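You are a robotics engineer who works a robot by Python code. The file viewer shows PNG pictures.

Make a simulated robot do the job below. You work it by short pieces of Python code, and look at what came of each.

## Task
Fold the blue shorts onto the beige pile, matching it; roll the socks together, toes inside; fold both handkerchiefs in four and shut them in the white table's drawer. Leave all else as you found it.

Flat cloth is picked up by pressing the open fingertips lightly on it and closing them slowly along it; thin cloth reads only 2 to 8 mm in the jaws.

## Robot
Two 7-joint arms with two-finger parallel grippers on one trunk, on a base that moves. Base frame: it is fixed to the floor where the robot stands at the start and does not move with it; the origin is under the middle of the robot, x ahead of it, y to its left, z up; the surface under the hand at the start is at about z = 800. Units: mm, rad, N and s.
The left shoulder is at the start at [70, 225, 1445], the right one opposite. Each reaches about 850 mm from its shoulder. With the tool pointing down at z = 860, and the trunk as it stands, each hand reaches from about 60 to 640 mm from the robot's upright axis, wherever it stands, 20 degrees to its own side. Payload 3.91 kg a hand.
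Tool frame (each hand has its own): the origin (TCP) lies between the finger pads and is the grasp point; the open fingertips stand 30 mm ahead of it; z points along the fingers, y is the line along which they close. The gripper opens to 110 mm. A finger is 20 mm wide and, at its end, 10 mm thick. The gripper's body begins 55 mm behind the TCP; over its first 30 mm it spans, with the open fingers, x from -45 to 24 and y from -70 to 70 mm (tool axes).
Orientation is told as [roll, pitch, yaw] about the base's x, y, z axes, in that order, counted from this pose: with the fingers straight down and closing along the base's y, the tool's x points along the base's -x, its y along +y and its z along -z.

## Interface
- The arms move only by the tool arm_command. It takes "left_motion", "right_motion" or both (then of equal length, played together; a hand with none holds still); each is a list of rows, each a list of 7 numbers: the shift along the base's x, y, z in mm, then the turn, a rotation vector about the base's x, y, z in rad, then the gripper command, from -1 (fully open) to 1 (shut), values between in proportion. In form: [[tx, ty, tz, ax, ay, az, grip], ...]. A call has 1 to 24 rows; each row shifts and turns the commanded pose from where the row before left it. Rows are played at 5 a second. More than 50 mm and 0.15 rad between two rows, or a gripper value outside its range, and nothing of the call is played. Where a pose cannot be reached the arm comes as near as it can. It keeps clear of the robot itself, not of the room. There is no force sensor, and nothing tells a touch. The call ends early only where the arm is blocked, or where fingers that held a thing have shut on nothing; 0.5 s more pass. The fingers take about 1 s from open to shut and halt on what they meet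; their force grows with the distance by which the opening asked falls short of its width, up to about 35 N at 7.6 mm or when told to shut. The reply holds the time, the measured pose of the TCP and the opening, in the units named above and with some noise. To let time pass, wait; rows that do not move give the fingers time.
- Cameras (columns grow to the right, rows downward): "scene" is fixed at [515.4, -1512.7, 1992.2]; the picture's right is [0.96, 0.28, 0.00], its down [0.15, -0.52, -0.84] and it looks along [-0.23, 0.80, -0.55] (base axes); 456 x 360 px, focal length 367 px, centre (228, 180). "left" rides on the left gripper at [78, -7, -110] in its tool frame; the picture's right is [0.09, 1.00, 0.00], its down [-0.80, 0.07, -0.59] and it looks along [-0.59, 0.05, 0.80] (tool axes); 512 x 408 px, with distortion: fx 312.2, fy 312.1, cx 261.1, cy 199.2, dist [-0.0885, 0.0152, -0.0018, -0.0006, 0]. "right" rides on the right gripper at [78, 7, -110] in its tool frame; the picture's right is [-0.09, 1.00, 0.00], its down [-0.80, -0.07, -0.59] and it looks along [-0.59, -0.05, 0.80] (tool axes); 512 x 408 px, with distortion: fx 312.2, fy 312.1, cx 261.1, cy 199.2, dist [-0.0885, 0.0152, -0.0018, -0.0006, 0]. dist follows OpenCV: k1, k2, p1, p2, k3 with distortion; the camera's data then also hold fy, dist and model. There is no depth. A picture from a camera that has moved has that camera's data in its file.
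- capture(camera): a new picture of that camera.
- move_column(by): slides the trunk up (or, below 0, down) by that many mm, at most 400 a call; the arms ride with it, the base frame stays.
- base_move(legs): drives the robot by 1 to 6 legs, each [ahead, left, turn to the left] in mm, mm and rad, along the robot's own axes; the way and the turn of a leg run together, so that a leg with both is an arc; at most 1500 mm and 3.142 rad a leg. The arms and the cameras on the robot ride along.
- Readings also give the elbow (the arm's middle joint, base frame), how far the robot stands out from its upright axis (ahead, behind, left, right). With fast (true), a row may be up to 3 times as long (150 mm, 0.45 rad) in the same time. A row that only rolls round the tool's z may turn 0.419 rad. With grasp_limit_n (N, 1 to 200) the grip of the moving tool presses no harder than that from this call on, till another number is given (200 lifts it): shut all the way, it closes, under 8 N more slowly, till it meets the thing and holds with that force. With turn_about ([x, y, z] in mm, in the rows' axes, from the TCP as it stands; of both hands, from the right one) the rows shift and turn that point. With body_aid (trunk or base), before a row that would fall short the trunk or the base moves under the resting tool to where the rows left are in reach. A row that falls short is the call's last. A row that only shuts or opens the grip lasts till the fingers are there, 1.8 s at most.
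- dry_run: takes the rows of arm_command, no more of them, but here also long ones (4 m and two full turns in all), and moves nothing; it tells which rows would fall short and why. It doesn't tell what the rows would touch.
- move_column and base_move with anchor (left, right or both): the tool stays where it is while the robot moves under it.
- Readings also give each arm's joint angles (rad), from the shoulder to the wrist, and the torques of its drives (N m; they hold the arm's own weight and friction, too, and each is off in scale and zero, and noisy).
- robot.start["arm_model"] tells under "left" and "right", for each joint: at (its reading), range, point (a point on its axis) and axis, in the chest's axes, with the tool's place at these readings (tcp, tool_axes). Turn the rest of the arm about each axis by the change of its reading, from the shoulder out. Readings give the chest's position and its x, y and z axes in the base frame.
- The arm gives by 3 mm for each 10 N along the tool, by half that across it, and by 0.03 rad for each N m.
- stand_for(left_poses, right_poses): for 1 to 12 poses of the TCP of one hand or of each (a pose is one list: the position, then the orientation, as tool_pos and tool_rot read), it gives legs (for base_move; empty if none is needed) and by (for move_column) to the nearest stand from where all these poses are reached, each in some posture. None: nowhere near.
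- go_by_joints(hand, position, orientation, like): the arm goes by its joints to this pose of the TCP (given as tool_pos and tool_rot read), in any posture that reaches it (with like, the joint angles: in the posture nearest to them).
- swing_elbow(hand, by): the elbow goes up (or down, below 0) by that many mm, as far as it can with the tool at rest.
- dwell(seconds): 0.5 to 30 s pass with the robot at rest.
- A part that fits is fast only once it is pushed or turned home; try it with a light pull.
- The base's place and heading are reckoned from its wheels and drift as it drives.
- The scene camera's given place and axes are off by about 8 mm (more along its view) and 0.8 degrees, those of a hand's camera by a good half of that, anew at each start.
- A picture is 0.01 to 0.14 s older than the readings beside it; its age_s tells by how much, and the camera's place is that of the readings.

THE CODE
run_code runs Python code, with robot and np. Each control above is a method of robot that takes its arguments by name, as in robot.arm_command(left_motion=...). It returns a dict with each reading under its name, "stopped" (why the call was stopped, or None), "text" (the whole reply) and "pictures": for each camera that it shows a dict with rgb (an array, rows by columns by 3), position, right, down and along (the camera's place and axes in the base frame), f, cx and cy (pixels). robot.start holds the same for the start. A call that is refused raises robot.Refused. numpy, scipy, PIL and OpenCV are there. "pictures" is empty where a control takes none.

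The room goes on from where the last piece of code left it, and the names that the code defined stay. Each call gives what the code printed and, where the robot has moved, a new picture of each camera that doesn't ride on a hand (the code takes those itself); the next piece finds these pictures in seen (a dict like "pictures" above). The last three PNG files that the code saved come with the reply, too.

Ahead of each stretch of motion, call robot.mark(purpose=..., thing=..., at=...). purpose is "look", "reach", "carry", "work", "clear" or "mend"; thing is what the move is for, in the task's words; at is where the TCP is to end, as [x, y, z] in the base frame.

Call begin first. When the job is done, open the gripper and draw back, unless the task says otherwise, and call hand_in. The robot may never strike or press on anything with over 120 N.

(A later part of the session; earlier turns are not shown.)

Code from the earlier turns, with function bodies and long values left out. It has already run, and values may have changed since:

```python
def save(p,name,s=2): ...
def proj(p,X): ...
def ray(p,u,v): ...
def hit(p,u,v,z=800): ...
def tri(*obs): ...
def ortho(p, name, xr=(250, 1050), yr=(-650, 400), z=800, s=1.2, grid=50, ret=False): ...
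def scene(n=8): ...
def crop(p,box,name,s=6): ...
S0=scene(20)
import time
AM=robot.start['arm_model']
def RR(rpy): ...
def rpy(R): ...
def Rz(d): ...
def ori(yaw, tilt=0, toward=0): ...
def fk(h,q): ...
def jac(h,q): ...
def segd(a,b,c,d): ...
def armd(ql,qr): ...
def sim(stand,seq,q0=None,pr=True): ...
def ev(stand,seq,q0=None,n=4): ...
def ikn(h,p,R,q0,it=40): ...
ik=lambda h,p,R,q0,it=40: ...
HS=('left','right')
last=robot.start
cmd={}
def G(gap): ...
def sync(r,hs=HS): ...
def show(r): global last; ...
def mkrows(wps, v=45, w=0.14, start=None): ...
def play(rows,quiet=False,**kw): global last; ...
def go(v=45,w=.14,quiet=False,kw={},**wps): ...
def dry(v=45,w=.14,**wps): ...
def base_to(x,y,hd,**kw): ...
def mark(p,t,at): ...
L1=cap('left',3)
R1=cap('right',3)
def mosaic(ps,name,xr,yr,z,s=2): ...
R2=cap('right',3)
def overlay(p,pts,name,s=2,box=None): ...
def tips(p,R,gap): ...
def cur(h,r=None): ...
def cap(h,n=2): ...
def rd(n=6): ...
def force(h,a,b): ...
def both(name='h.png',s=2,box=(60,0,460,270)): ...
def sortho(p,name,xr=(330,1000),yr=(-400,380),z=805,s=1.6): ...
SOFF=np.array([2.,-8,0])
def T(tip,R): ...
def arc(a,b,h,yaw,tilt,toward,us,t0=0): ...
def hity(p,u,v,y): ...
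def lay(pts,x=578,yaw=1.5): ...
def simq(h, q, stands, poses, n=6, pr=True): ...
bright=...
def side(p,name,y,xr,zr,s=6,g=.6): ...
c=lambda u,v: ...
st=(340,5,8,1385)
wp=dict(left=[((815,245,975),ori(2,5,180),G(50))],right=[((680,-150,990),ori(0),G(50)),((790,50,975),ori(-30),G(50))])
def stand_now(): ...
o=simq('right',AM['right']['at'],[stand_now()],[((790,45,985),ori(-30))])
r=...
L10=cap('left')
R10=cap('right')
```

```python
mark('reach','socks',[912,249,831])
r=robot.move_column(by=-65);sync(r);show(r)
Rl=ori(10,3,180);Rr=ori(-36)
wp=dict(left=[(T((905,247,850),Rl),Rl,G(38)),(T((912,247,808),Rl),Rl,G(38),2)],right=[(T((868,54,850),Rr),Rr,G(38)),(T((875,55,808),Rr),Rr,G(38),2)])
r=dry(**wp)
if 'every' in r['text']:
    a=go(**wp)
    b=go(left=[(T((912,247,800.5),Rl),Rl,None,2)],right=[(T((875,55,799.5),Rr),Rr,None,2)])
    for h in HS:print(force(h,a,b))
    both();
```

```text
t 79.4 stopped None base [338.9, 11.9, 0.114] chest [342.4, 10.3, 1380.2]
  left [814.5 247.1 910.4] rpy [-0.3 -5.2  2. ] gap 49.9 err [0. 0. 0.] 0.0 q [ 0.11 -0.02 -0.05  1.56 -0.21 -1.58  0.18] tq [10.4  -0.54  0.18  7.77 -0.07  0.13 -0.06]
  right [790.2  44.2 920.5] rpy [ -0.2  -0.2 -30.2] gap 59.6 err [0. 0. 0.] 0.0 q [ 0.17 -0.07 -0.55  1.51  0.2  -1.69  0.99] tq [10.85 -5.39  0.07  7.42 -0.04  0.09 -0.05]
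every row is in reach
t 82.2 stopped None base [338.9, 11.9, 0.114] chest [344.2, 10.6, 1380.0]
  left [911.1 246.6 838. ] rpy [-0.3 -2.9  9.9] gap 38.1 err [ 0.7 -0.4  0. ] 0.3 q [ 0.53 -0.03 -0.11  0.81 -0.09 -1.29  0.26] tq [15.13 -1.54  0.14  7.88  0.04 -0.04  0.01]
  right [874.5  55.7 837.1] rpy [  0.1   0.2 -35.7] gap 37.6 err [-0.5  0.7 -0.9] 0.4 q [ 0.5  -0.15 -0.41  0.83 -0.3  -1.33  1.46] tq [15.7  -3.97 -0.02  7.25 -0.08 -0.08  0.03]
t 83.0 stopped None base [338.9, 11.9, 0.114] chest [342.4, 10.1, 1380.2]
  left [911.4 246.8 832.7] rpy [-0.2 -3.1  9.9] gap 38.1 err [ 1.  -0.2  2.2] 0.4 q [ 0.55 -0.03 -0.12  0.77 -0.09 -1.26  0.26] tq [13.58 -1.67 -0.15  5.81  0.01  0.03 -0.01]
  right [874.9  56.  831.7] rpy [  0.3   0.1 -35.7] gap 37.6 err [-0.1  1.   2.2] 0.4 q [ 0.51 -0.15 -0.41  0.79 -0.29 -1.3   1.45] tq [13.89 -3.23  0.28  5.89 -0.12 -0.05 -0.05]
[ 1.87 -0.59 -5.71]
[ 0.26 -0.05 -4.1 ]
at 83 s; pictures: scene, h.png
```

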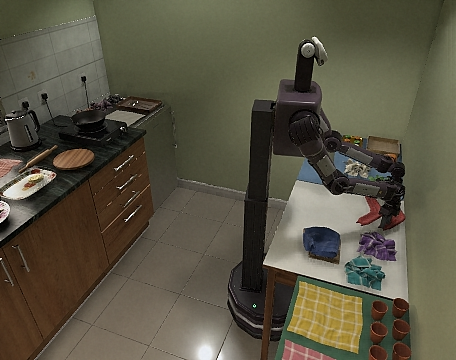

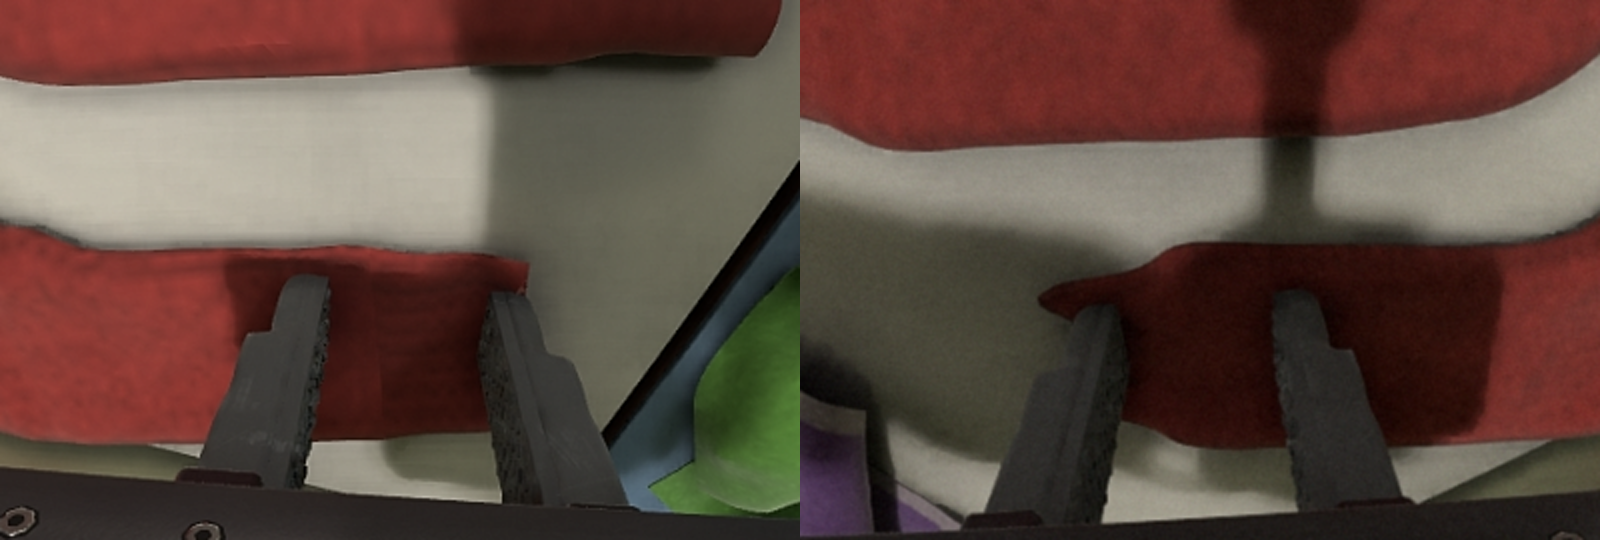

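```python
mark('work','socks',cmd['left'][0])
pl=cmd['left'][0].copy();pr=cmd['right'][0].copy()
dl=np.array([.17,-.985,0]);dr=np.array([.588,.809,0])
go(left=[(pl+dl*.5,None,G(32)),(pl+dl*9,None,G(13),4),(pl+dl*14,None,1,2),(pl+dl*14+[0,0,.3],None,1,3)],right=[(pr+dr*.5,None,G(32)),(pr+dr*9,None,G(13),4),(pr+dr*14,None,1,2),(pr+dr*14+[0,0,.3],None,1,3)])
both();
```

```text
t 85.6 stopped None base [338.9, 11.9, 0.114] chest [342.9, 10.5, 1380.0]
  left [914.5 232.8 832.9] rpy [-0.1 -2.9 10.1] gap 3.1 err [ 1.7 -0.4  2.1] 0.4 q [ 0.56 -0.05 -0.14  0.74 -0.07 -1.26  0.27] tq [13.64 -2.53  0.08  6.16 -0.18  0.1  -0.01]
  right [883.6  67.4 831.7] rpy [  0.4   0.3 -35.9] gap 4.2 err [0.4 1.1 1.9] 0.5 q [ 0.57 -0.19 -0.41  0.69 -0.27 -1.27  1.44] tq [14.59 -3.76 -0.01  6.02 -0.06 -0.03 -0.03]
at 86 s; pictures: scene, h.png
```

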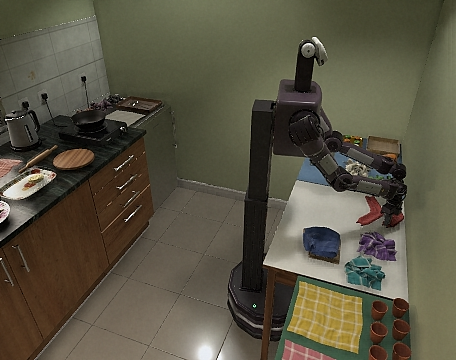

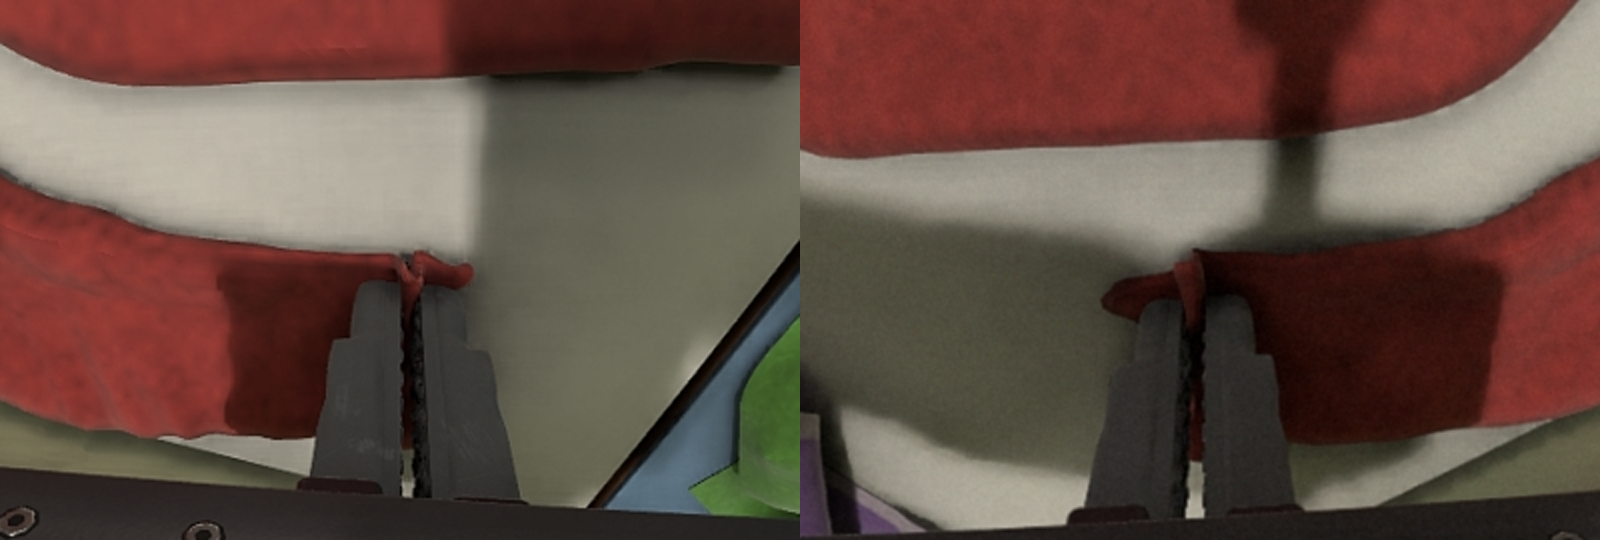

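```python
pl=cmd['left'][0].copy();pr=cmd['right'][0].copy()
mark('carry','socks',pl+[-104,8,8])
sh=[(-8,1,30),(-35,3,55),(-75,6,52)]
go(v=25,left=[(pl+s,None,None) for s in sh],right=[(pr+s,None,None) for s in sh])
L11,R11=both()
S2=scene(6);crop(S2,(340,165,420,245),'a.png',12)
```

```text
t 87.8 stopped None base [338.9, 11.9, 0.114] chest [343.6, 10.6, 1379.9]
  left [838.4 238.6 882.7] rpy [-0.2 -2.7 10.1] gap 3.1 err [ 0.6 -0.6 -0.1] 0.4 q [ 0.21 -0.01 -0.12  1.37 -0.1  -1.53  0.27] tq [11.67 -1.43 -0.04  8.05  0.08 -0.11  0.01]
  right [808.   72.9 881.9] rpy [  0.2   0.4 -35.9] gap 4.2 err [-0.2  0.6  0.1] 0.4 q [ 0.28 -0.13 -0.43  1.24 -0.5  -1.54  1.69] tq [12.93 -5.79  0.04  7.47 -0.11 -0.12 -0.05]
at 88 s; pictures: scene, h.png, a.png
```

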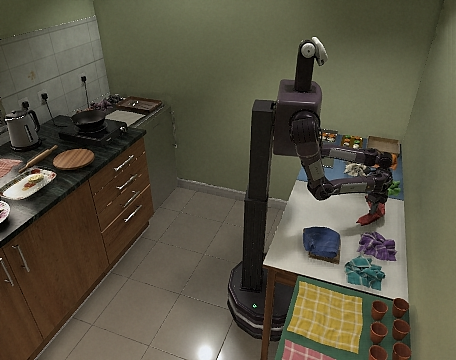

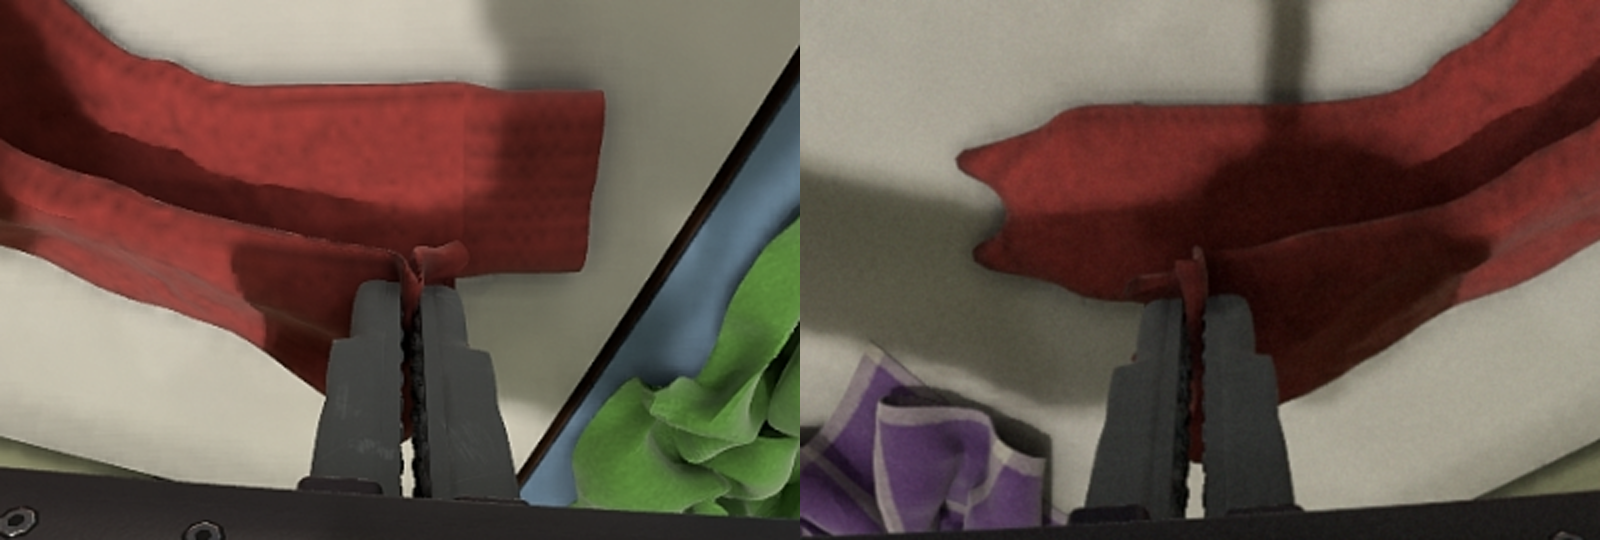

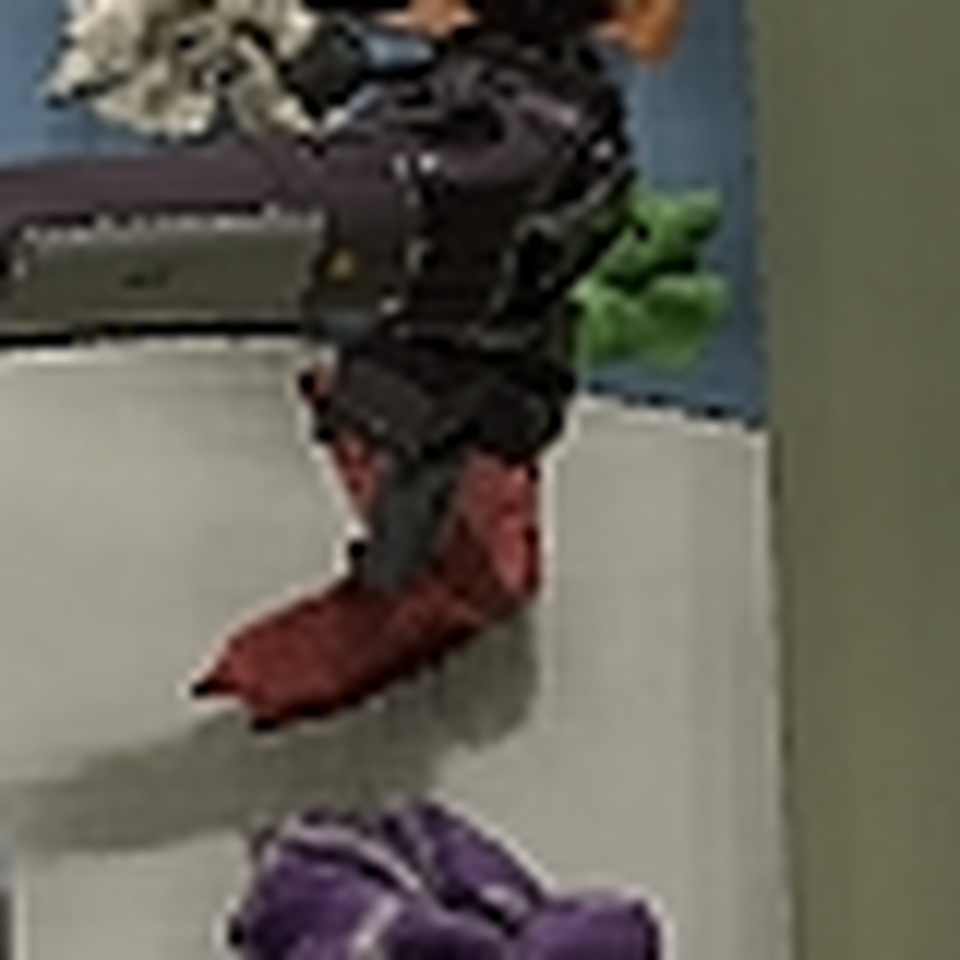

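```python
sh=[(-91,7,36),(-102,8,16),(-104,8,6)]
go(v=20,left=[(pl+s,None,None) for s in sh],right=[(pr+s,None,None) for s in sh],quiet=True)
mark('clear','socks',pl+[-108,24,30])
ql=cmd['left'][0].copy();qr=cmd['right'][0].copy()
go(left=[(ql-dl*1,None,G(12)),(ql-dl*14,None,G(40),4),(ql-dl*17+[0,0,1],None,G(42),1),(ql-dl*19+[0,0,45],None,G(50),2)],right=[(qr-dr*1,None,G(12)),(qr-dr*14,None,G(40),4),(qr-dr*17+[0,0,1],None,G(42),1),(qr-dr*22+[0,0,45],None,G(50),2)])
L11,R11=both(box=(0,0,512,270))
mosaic([L11,R11],'o.png',(700,920),(-20,320),808,4)
S2=scene(6);crop(S2,(340,165,420,245),'a.png',12)
```

```text
t 91.4 stopped None base [338.9, 11.9, 0.114] chest [342.9, 10.7, 1379.5]
  left [806.4 260.  882. ] rpy [-0.3 -2.8 10.2] gap 50.6 err [0.8 0.1 0.2] 0.3 q [ 0.11 -0.   -0.05  1.49 -0.12 -1.55  0.24] tq [ 9.93 -0.79 -0.1   8.07  0.03 -0.02  0.  ]
  right [765.8  57.5 880.4] rpy [  0.3   0.3 -36. ] gap 49.7 err [-0.5  1.  -0.4] 0.4 q [ 0.15 -0.08 -0.45  1.42 -0.58 -1.58  1.77] tq [11.38 -4.95 -0.8   7.22  0.02 -0.01  0.05]
at 91 s; pictures: scene, o.png, a.png
```

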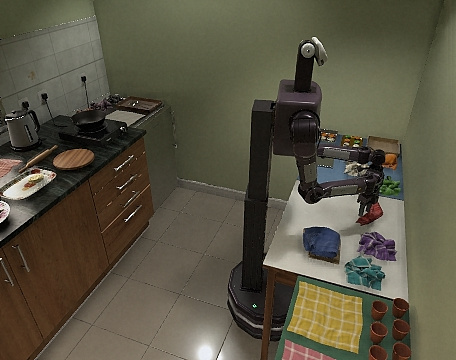

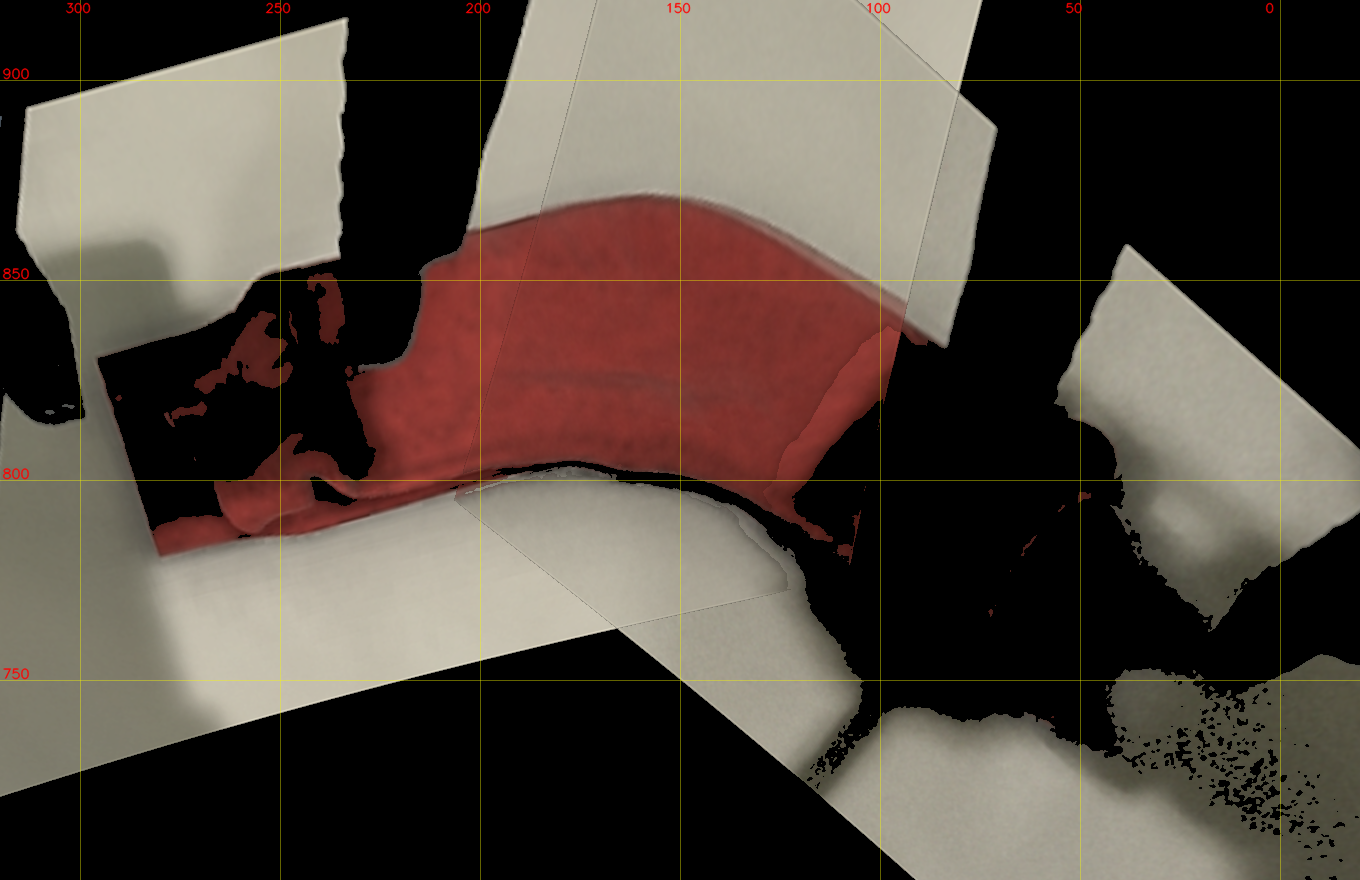

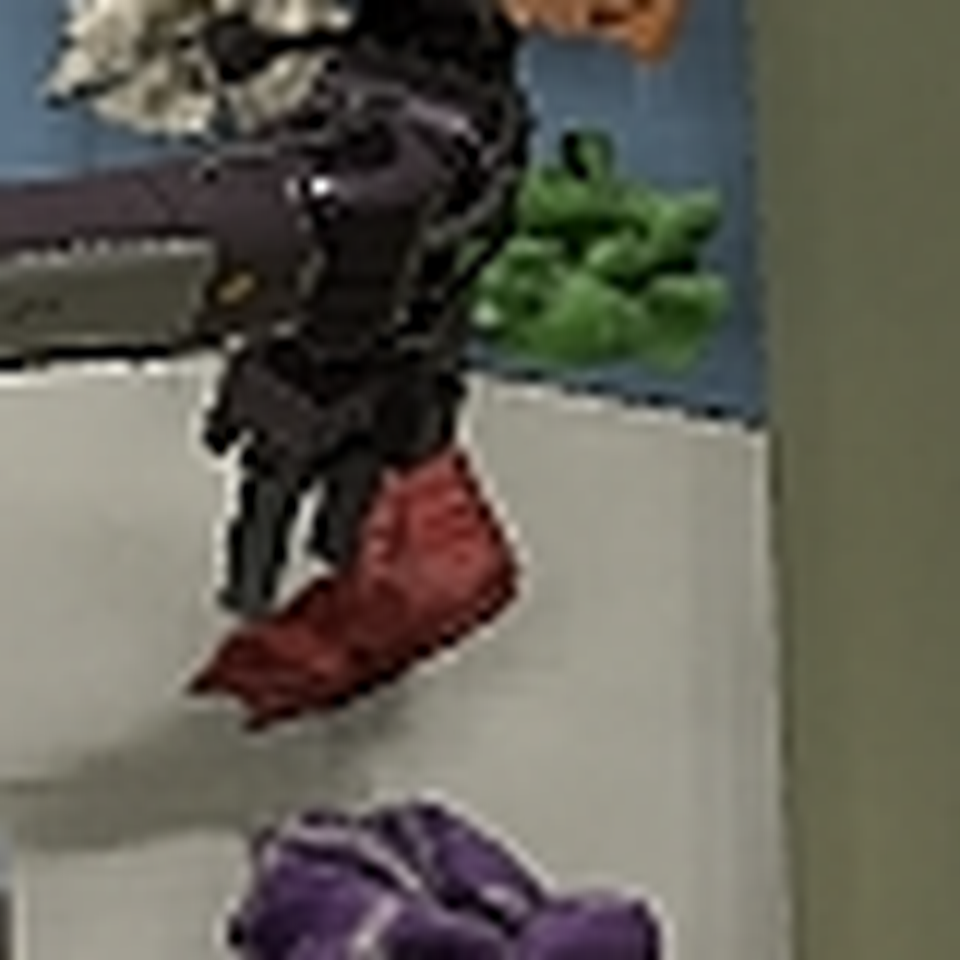

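```python
L11=cap('left',4);R11=cap('right',4)
crop(bright(L11,.7),(60,30,420,250),'l.png',3);crop(bright(R11,.7),(120,30,480,250),'r.png',3)
ortho(bright(R11,.7),'o.png',(700,900),(-20,200),808,5)
```

```text
at 91 s; pictures: l.png, r.png, o.png
```

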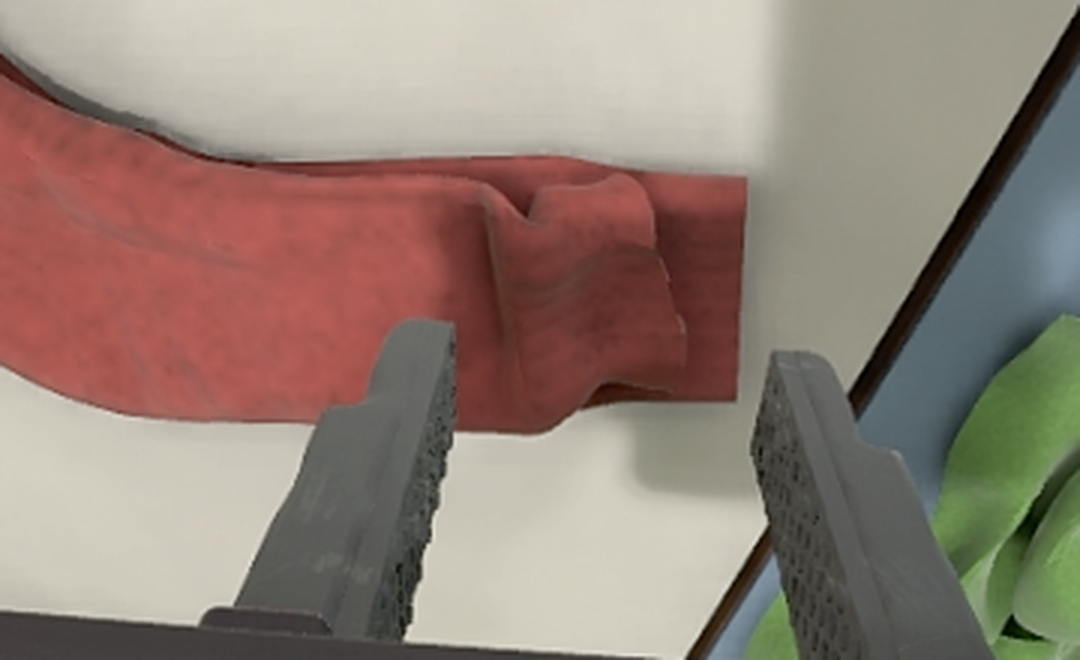

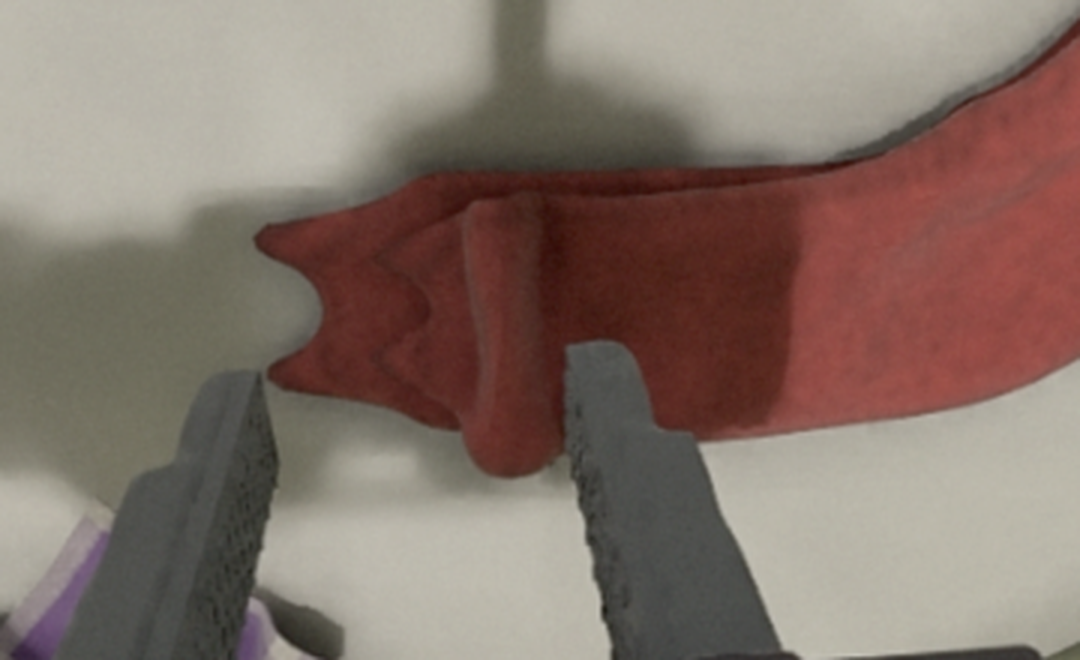

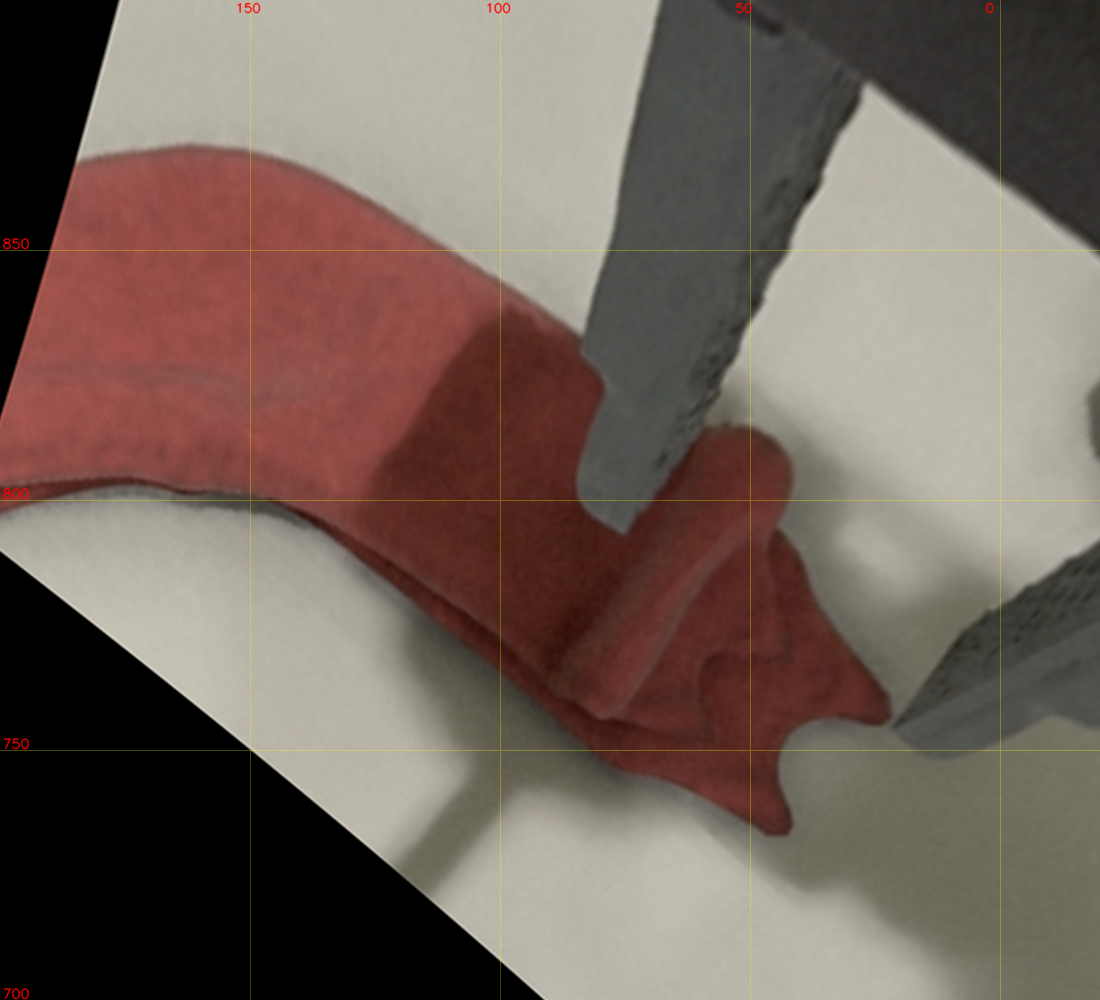

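```python
def RO(az,t): return ori(az-90,t,az)
def U(az): return np.array([np.cos(np.radians(az)),np.sin(np.radians(az)),0])
def flipseq(P,az):
    P=np.array([P[0],P[1],0.]);u=U(az)
    return [(T(P+[0,0,850],RO(az,0)),RO(az,0)),(T(P+[0,0,805],RO(az,-35)),RO(az,-35)),(T(P+u*30+[0,0,850],RO(az,5)),RO(az,5)),(T(P+u*65+[0,0,822],RO(az,45)),RO(az,45)),(T(P+u*85+[0,0,850],RO(az,35)),RO(az,35))]
rg=np.array(AM['right']['range']);res=[]
for st in [(320,0,20,1380),(300,-20,35,1380),(300,-20,50,1380),(300,-20,35,1445),(300,-20,50,1445),(300,-20,65,1380)]:
  for P in [(600,60),(660,60),(660,120),(720,60),(720,120)]:
    row=[]
    for az in (20,35,50,65,80,100):
        ps=flipseq(P,az);o=simq('right',AM['right']['at'],[st]*5,ps,n=3,pr=False)
        e=max(a[1]+5*a[2] for a in o);m=min(min((a[0]-rg[:,0]).min(),(rg[:,1]-a[0]).min()) for a in o)
        row.append('%5.2f'%m if e<4 else '  x%2.0f'%min(e,99))
    print(st,P,*row)
```

```text
(320, 0, 20, 1380) (600, 60)   x 7   x 6   x 4   x 4   x 5   x 7
(320, 0, 20, 1380) (660, 60)  0.06   x 6   x29   x14   x 7  0.05
(320, 0, 20, 1380) (660, 120)   x28   x49   x99   x99   x93   x49
(320, 0, 20, 1380) (720, 60)   x35   x50   x53   x56   x55  0.04
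(320, 0, 20, 1380) (720, 120)   x71   x90   x98   x99   x99   x99
(300, -20, 35, 1380) (600, 60)   x21   x23   x24   x24   x24   x22
(300, -20, 35, 1380) (660, 60)   x 6   x 4  0.02  0.02   x 5   x 6
(300, -20, 35, 1380) (660, 120)  0.09   x15   x24   x26   x46  0.03
(300, -20, 35, 1380) (720, 60)   x14   x15   x16   x 9  0.07  0.06
(300, -20, 35, 1380) (720, 120)   x42   x56   x61   x58   x47   x56
(300, -20, 50, 1380) (600, 60)   x42   x46   x47   x48   x47   x45
(300, -20, 50, 1380) (660, 60)   x34   x35   x35   x35   x34   x31
(300, -20, 50, 1380) (660, 120)   x11   x11   x10   x10   x11   x11
(300, -20, 50, 1380) (720, 60)   x13   x13   x13   x14   x16   x 9
(300, -20, 50, 1380) (720, 120)  0.05  0.06  0.06  0.06  0.04  0.03
(300, -20, 35, 1445) (600, 60)  0.17  0.17  0.13  0.08  0.06  0.13
(300, -20, 35, 1445) (660, 60)   x13   x23   x28   x27   x19  0.12
(300, -20, 35, 1445) (660, 120)   x48   x66   x69   x72   x67   x72
(300, -20, 35, 1445) (720, 60)   x56   x65   x66   x59   x46   x13
(300, -20, 35, 1445) (720, 120)   x86   x99   x99   x99   x91   x63
(300, -20, 50, 1445) (600, 60)  0.12  0.11  0.11  0.11  0.11  0.12
(300, -20, 50, 1445) (660, 60)  0.14  0.14  0.14  0.14  0.14  0.15
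(300, -20, 50, 1445) (660, 120)  0.20   x11   x17   x18   x12  0.20
(300, -20, 50, 1445) (720, 60)   x10   x14   x12   x 6  0.19  0.19
(300, -20, 50, 1445) (720, 120)   x36   x49   x51   x48   x33   x21
(300, -20, 65, 1380) (600, 60)   x50   x53   x56   x57   x54   x48
(300, -20, 65, 1380) (660, 60)   x53   x54   x54   x51   x48   x37
(300, -20, 65, 1380) (660, 120)   x38   x39   x38   x38   x37   x35
(300, -20, 65, 1380) (720, 60)   x36   x36   x35   x35   x32   x22
(300, -20, 65, 1380) (720, 120)   x22   x21   x21   x22   x20   x16
at 91 s; pictures: none, as the robot has not moved
```

```python
bx,by,hd0,cz0=stand_now()
def emu(st,p,R):
    # pose seen from stand st, re-expressed for the present stand
    b=stand_now();M=Rz(b[2]-st[2]);return (M@(np.array(p)-[st[0],st[1],st[3]])+[b[0],b[1],b[3]],M@R,None)
def dryok(**wps):
    rows=mkrows(wps,1e4,10)
    r=robot.dry_run(**{h+'_motion':rows[h] for h in rows});return r['text']
t=time.time()
park=emu((0,0,0,1380),(400,400,950),ori(0))
for cz in (1380,1445):
  for fy in (-260,-160,-60):
    for fx in (280,350,420):
        row=[]
        for az in (0,30,60,90,120):
            ps=flipseq((fx,fy),az);ps=ps+ps[1:]
            tx=dryok(right=[emu((0,0,0,cz),*p) for p in ps],left=[park])
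            row.append('  ok ' if 'every' in tx else ' '+tx.split('row ')[1].split(' (')[0].replace(', ','')[:4].ljust(4))
        print(cz,fx,fy,*row)
    if time.time()-t>100:break
print(time.time()-t)
```

```text
1380 280 -260  4589  4568  4568  2368  267 
1380 350 -260   ok   6      ok   2467  268 
1380 420 -260  4589  48     ok   2367   ok 
1380 280 -160  4589  4589  4568  2345  2467
1380 350 -160   ok    ok   6     2368  2467
1380 420 -160  4589  4589  48    2     2367
1380 280 -60  4589  4589  4589  4589  2368
1380 350 -60  4568  4568  4568  4589  2367
1380 420 -60  4568  4568  4568  4568  278 
1445 280 -260   ok    ok    ok    ok    ok 
1445 350 -260  48     ok    ok    ok    ok 
1445 420 -260  4589  4589  48     ok    ok 
1445 280 -160   ok    ok    ok    ok    ok 
1445 350 -160  4589  48    48     ok    ok 
1445 420 -160  4568  4589  4589   ok    ok 
1445 280 -60  4568  4568  4568  4589   ok 
1445 350 -60  4589  4568  4568  4568  48  
1445 420 -60  4568  4568  4568  4568  48  
49.76457667350769
at 91 s; pictures: scene
```

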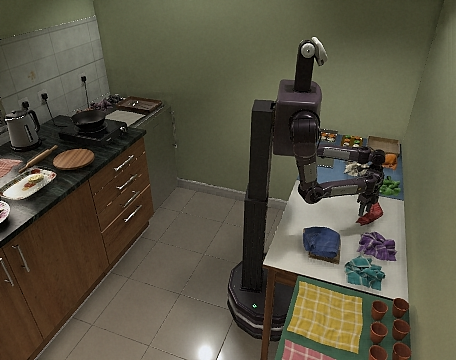

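```python
Rl=ori(12);Rr=RO(53,0)
mark('reach','socks',[766,58,831])
a=go(left=[(T((810,263,812),Rl),Rl,G(12),3)],right=[(T((766,58,812),Rr),Rr,G(50),3)],quiet=True)
b=go(left=[(T((810,263,803),Rl),Rl,None,2)],right=[(T((766,58,801),Rr),Rr,None,2)],quiet=True)
for h in HS:print(b[h+'_tool_pos'],force(h,a,b))
both('a.png')
def pinch(h,gap,shift,n=6):
    p=cmd[h][0].copy();s=np.array(shift,float)
    return [(p+s*.03,None,G(gap*(1-1/n))),(p+s*.7,None,G(14),n-1),(p+s,None,1,2),(p+s+[0,0,.3],None,1,3)]
mark('work','socks',[779,75,831])
go(right=pinch('right',50,U(53)*20))
both('b.png');
```

```text
[810.3, 262.6, 835.0] [-0.39 -0.58 -2.35]
[765.3, 58.7, 833.6] [ 2.47  0.77 -6.58]
t 100.6 stopped None base [338.9, 11.9, 0.114] chest [341.4, 10.2, 1379.6]
  left [810.5 262.5 834.9] rpy [-0.1 -0.2 11.9] gap 11.4 err [ 0.5 -0.5  1.9] 0.2 q [ 0.17  0.   -0.06  1.28 -0.1  -1.45  0.25] tq [ 9.7  -0.57 -0.08  6.78 -0.05 -0.04 -0.01]
  right [777.1  73.8 833.6] rpy [  0.4   0.2 -36.6] gap 3.7 err [-0.9 -0.2  2.3] 0.6 q [ 0.25 -0.07 -0.55  1.18 -0.48 -1.41  1.78] tq [11.49 -5.    0.31  6.02  0.07  0.15 -0.02]
at 101 s; pictures: scene, a.png, b.png
```

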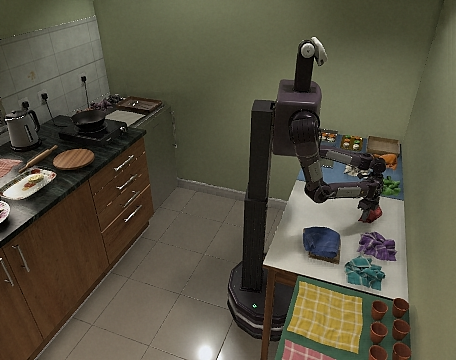

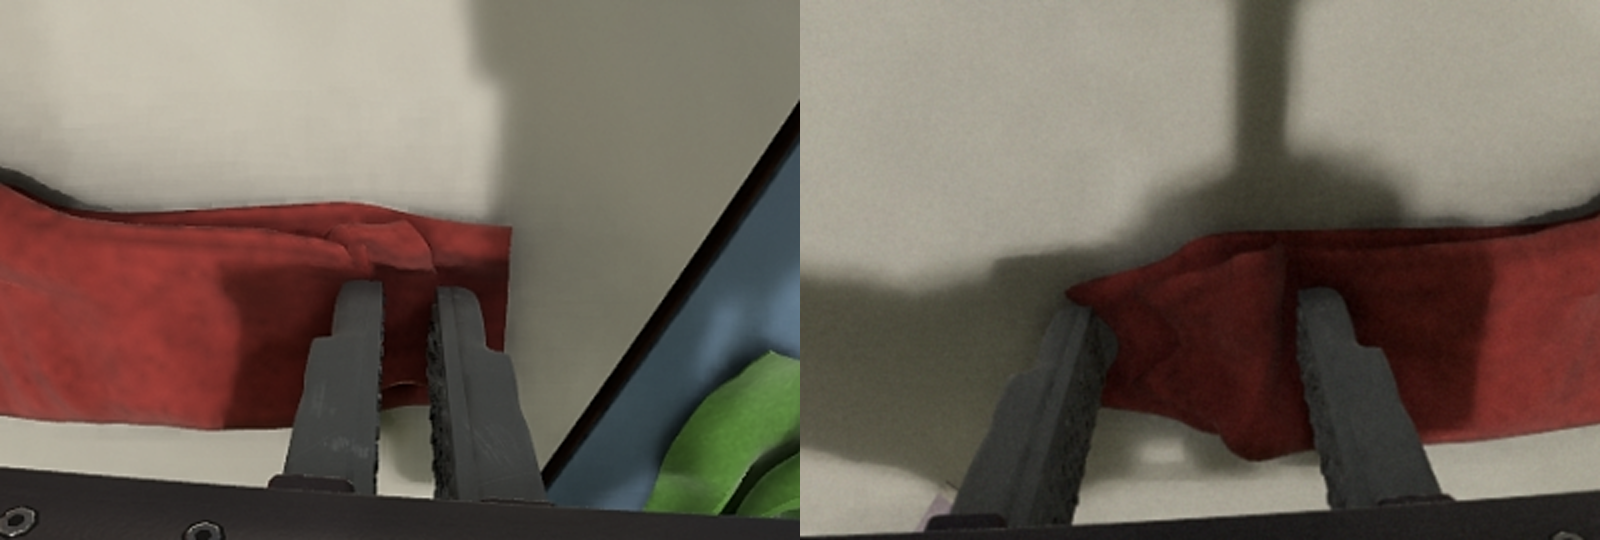

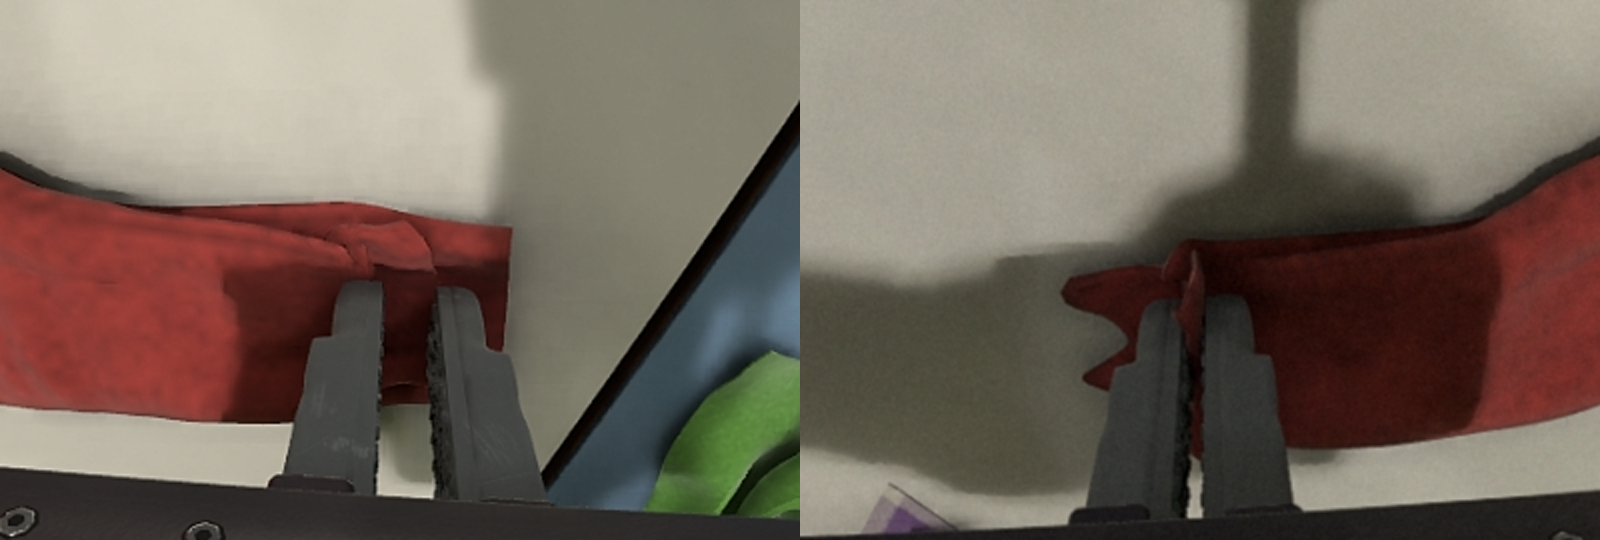

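```python
pl=cmd['left'][0].copy();pr=cmd['right'][0].copy()
s=np.array([-112,2,0.])
mark('carry','socks',pr+s)
go(v=18,left=[(pl+s,None,None),(pl+s+[0,8,40],None,G(30),3)],right=[(pr+s+[0,0,.8],None,None),(pr+s+U(53)*6+[0,0,22],None,None,3)])
L11=cap('left',4);R11=cap('right',4)
crop(bright(L11,.7),(0,30,420,250),'l.png',3);crop(bright(R11,.7),(120,30,512,250),'r.png',3)
S2=scene(6);crop(S2,(320,165,400,245),'a.png',12)
```

```text
t 103.6 stopped None base [338.9, 11.9, 0.114] chest [340.9, 10.5, 1379.5]
  left [698.2 272.3 872.6] rpy [ 0.  -0.1 11.9] gap 29.7 err [ 0.2 -0.7 -0.4] 0.1 q [-0.21 -0.    0.01  1.79 -0.13 -1.57  0.21] tq [ 5.86  0.36 -0.1   7.74  0.07  0.03  0.02]
  right [669.5  81.1 852.9] rpy [  0.3   0.2 -36.6] gap 3.7 err [-0.1  0.3 -0.4] 0.5 q [ 0.    0.02 -0.7   1.54 -0.41 -1.52  1.87] tq [ 7.49 -5.77 -0.04  7.24 -0.12  0.07 -0.06]
at 104 s; pictures: scene, l.png, r.png, a.png
```

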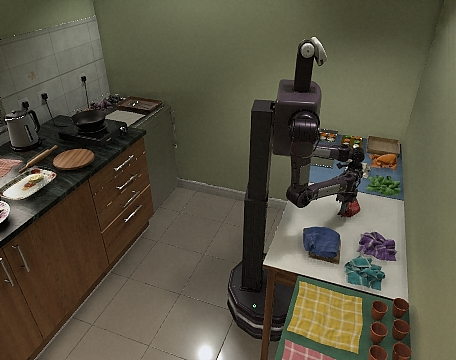

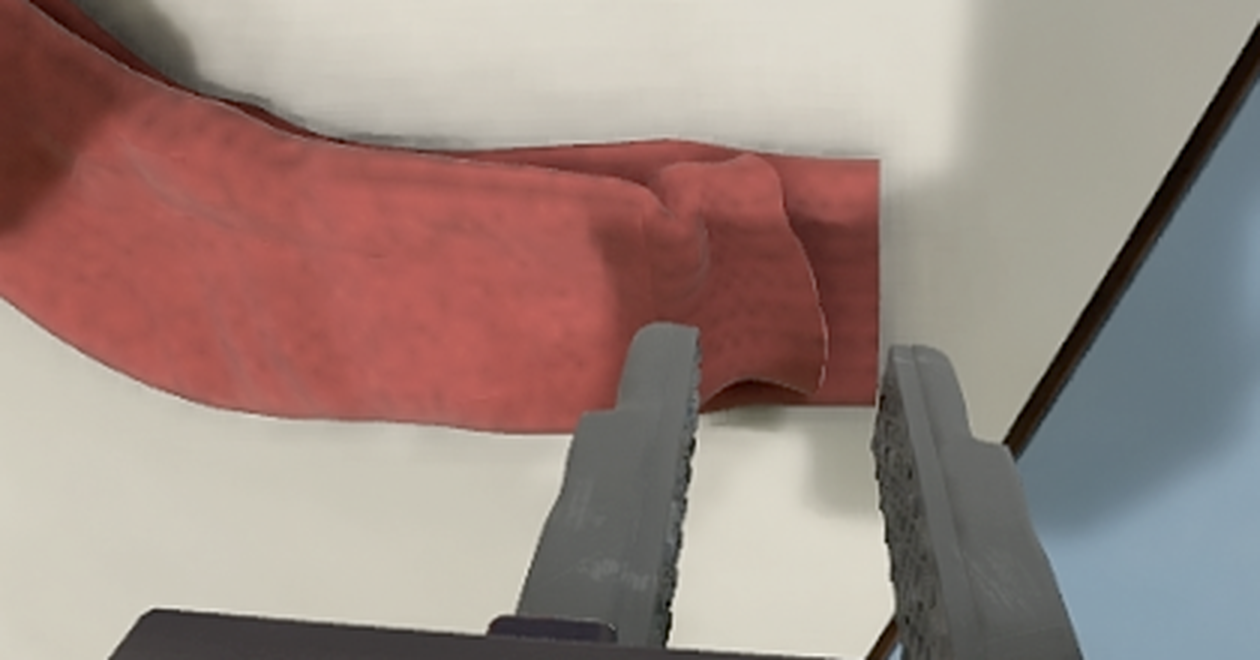

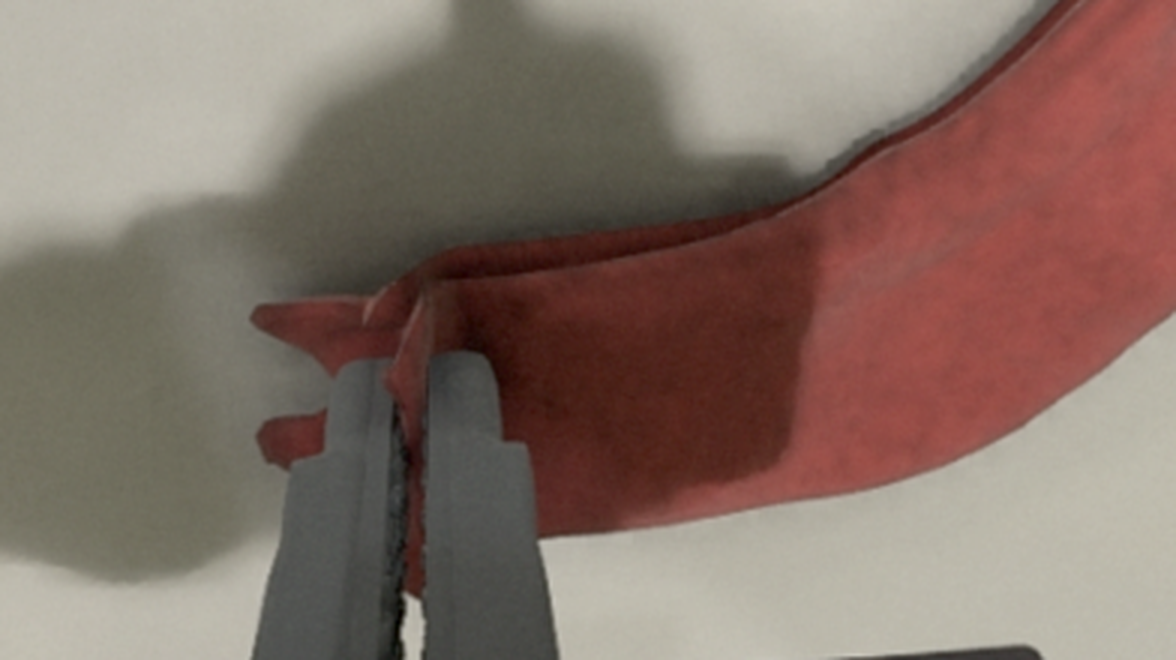

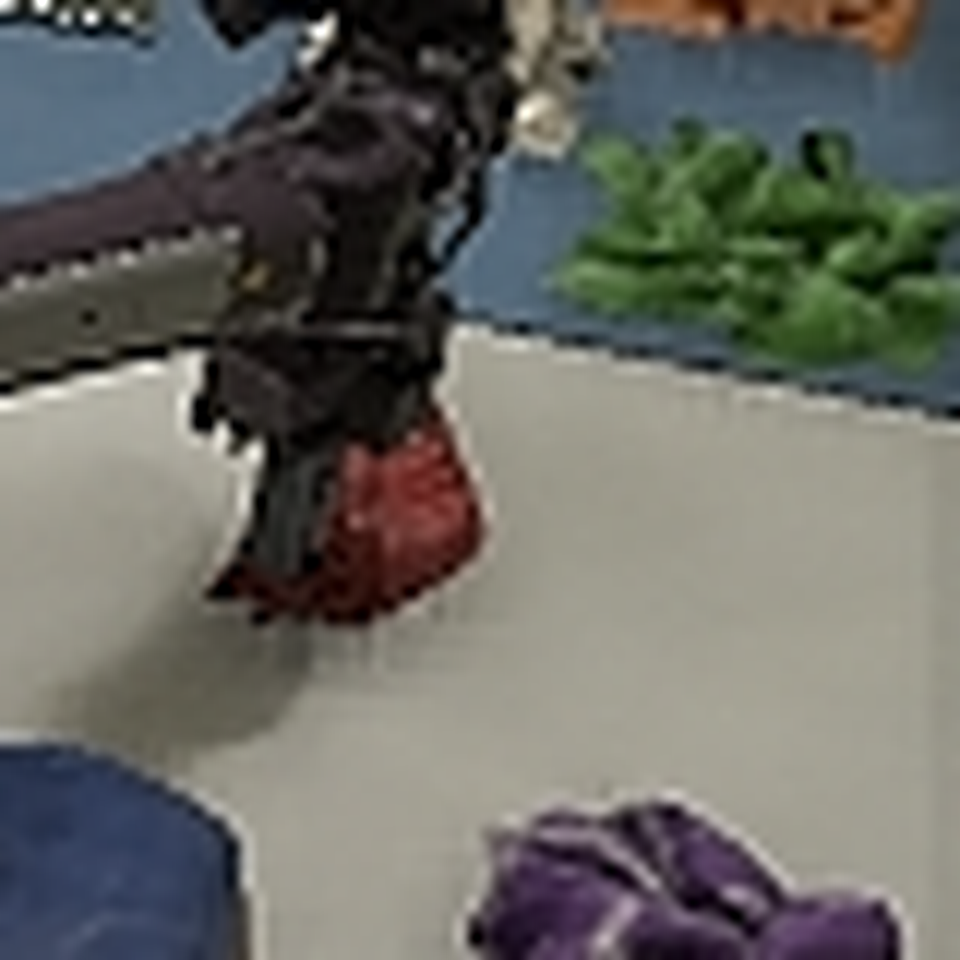

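```python
mark('work','socks',cmd['right'][0])
r=robot.move_column(by=65,anchor='right');sync(r);show(r)
r=base_to(312,18,45,anchor='right')
R11=cap('right',4);crop(bright(R11,.7),(120,30,512,250),'r.png',3)
ortho(bright(R11,.7),'o.png',(600,820),(0,240),808,5)
```

```text
t 105.2 stopped None base [338.9, 11.9, 0.114] chest [341.3, 10.6, 1444.9]
  left [699.1 272.4 937.3] rpy [ 0.  -0.1 12. ] gap 29.7 err [0. 0. 0.] 0.0 q [-0.21 -0.    0.02  1.78 -0.16 -1.57  0.23] tq [ 5.56 -0.41  0.14  8.13 -0.04 -0.13 -0.05]
  right [669.4  81.8 852.6] rpy [  0.2   0.2 -36.6] gap 3.7 err [0. 0. 0.] 0.0 q [ 0.09  0.04 -0.8   1.3  -0.41 -1.31  1.95] tq [ 7.65 -5.14  0.71  7.2  -0.16 -0.07 -0.01]
t 111.2 stopped None base [310.6, 15.8, 0.817] chest [313.9, 17.3, 1445.2]
  left [418.4 448.6 937.8] rpy [ 0.  -0.1 52.1] gap 29.7 err [0. 0. 0.] 0.0 q [-0.21 -0.    0.02  1.78 -0.16 -1.57  0.23] tq [ 5.59  0.12 -0.2   7.89  0.   -0.08  0.  ]
  right [667.9  91.9 852.6] rpy [  0.3   0.  -35. ] gap 3.7 err [0. 0. 0.] 0.0 q [-0.4   0.21 -0.12  1.71 -0.48 -1.24  2.08] tq [ 2.47  1.3   0.69  7.04 -0.06 -0.01 -0.02]
at 111 s; pictures: scene, r.png, o.png
```

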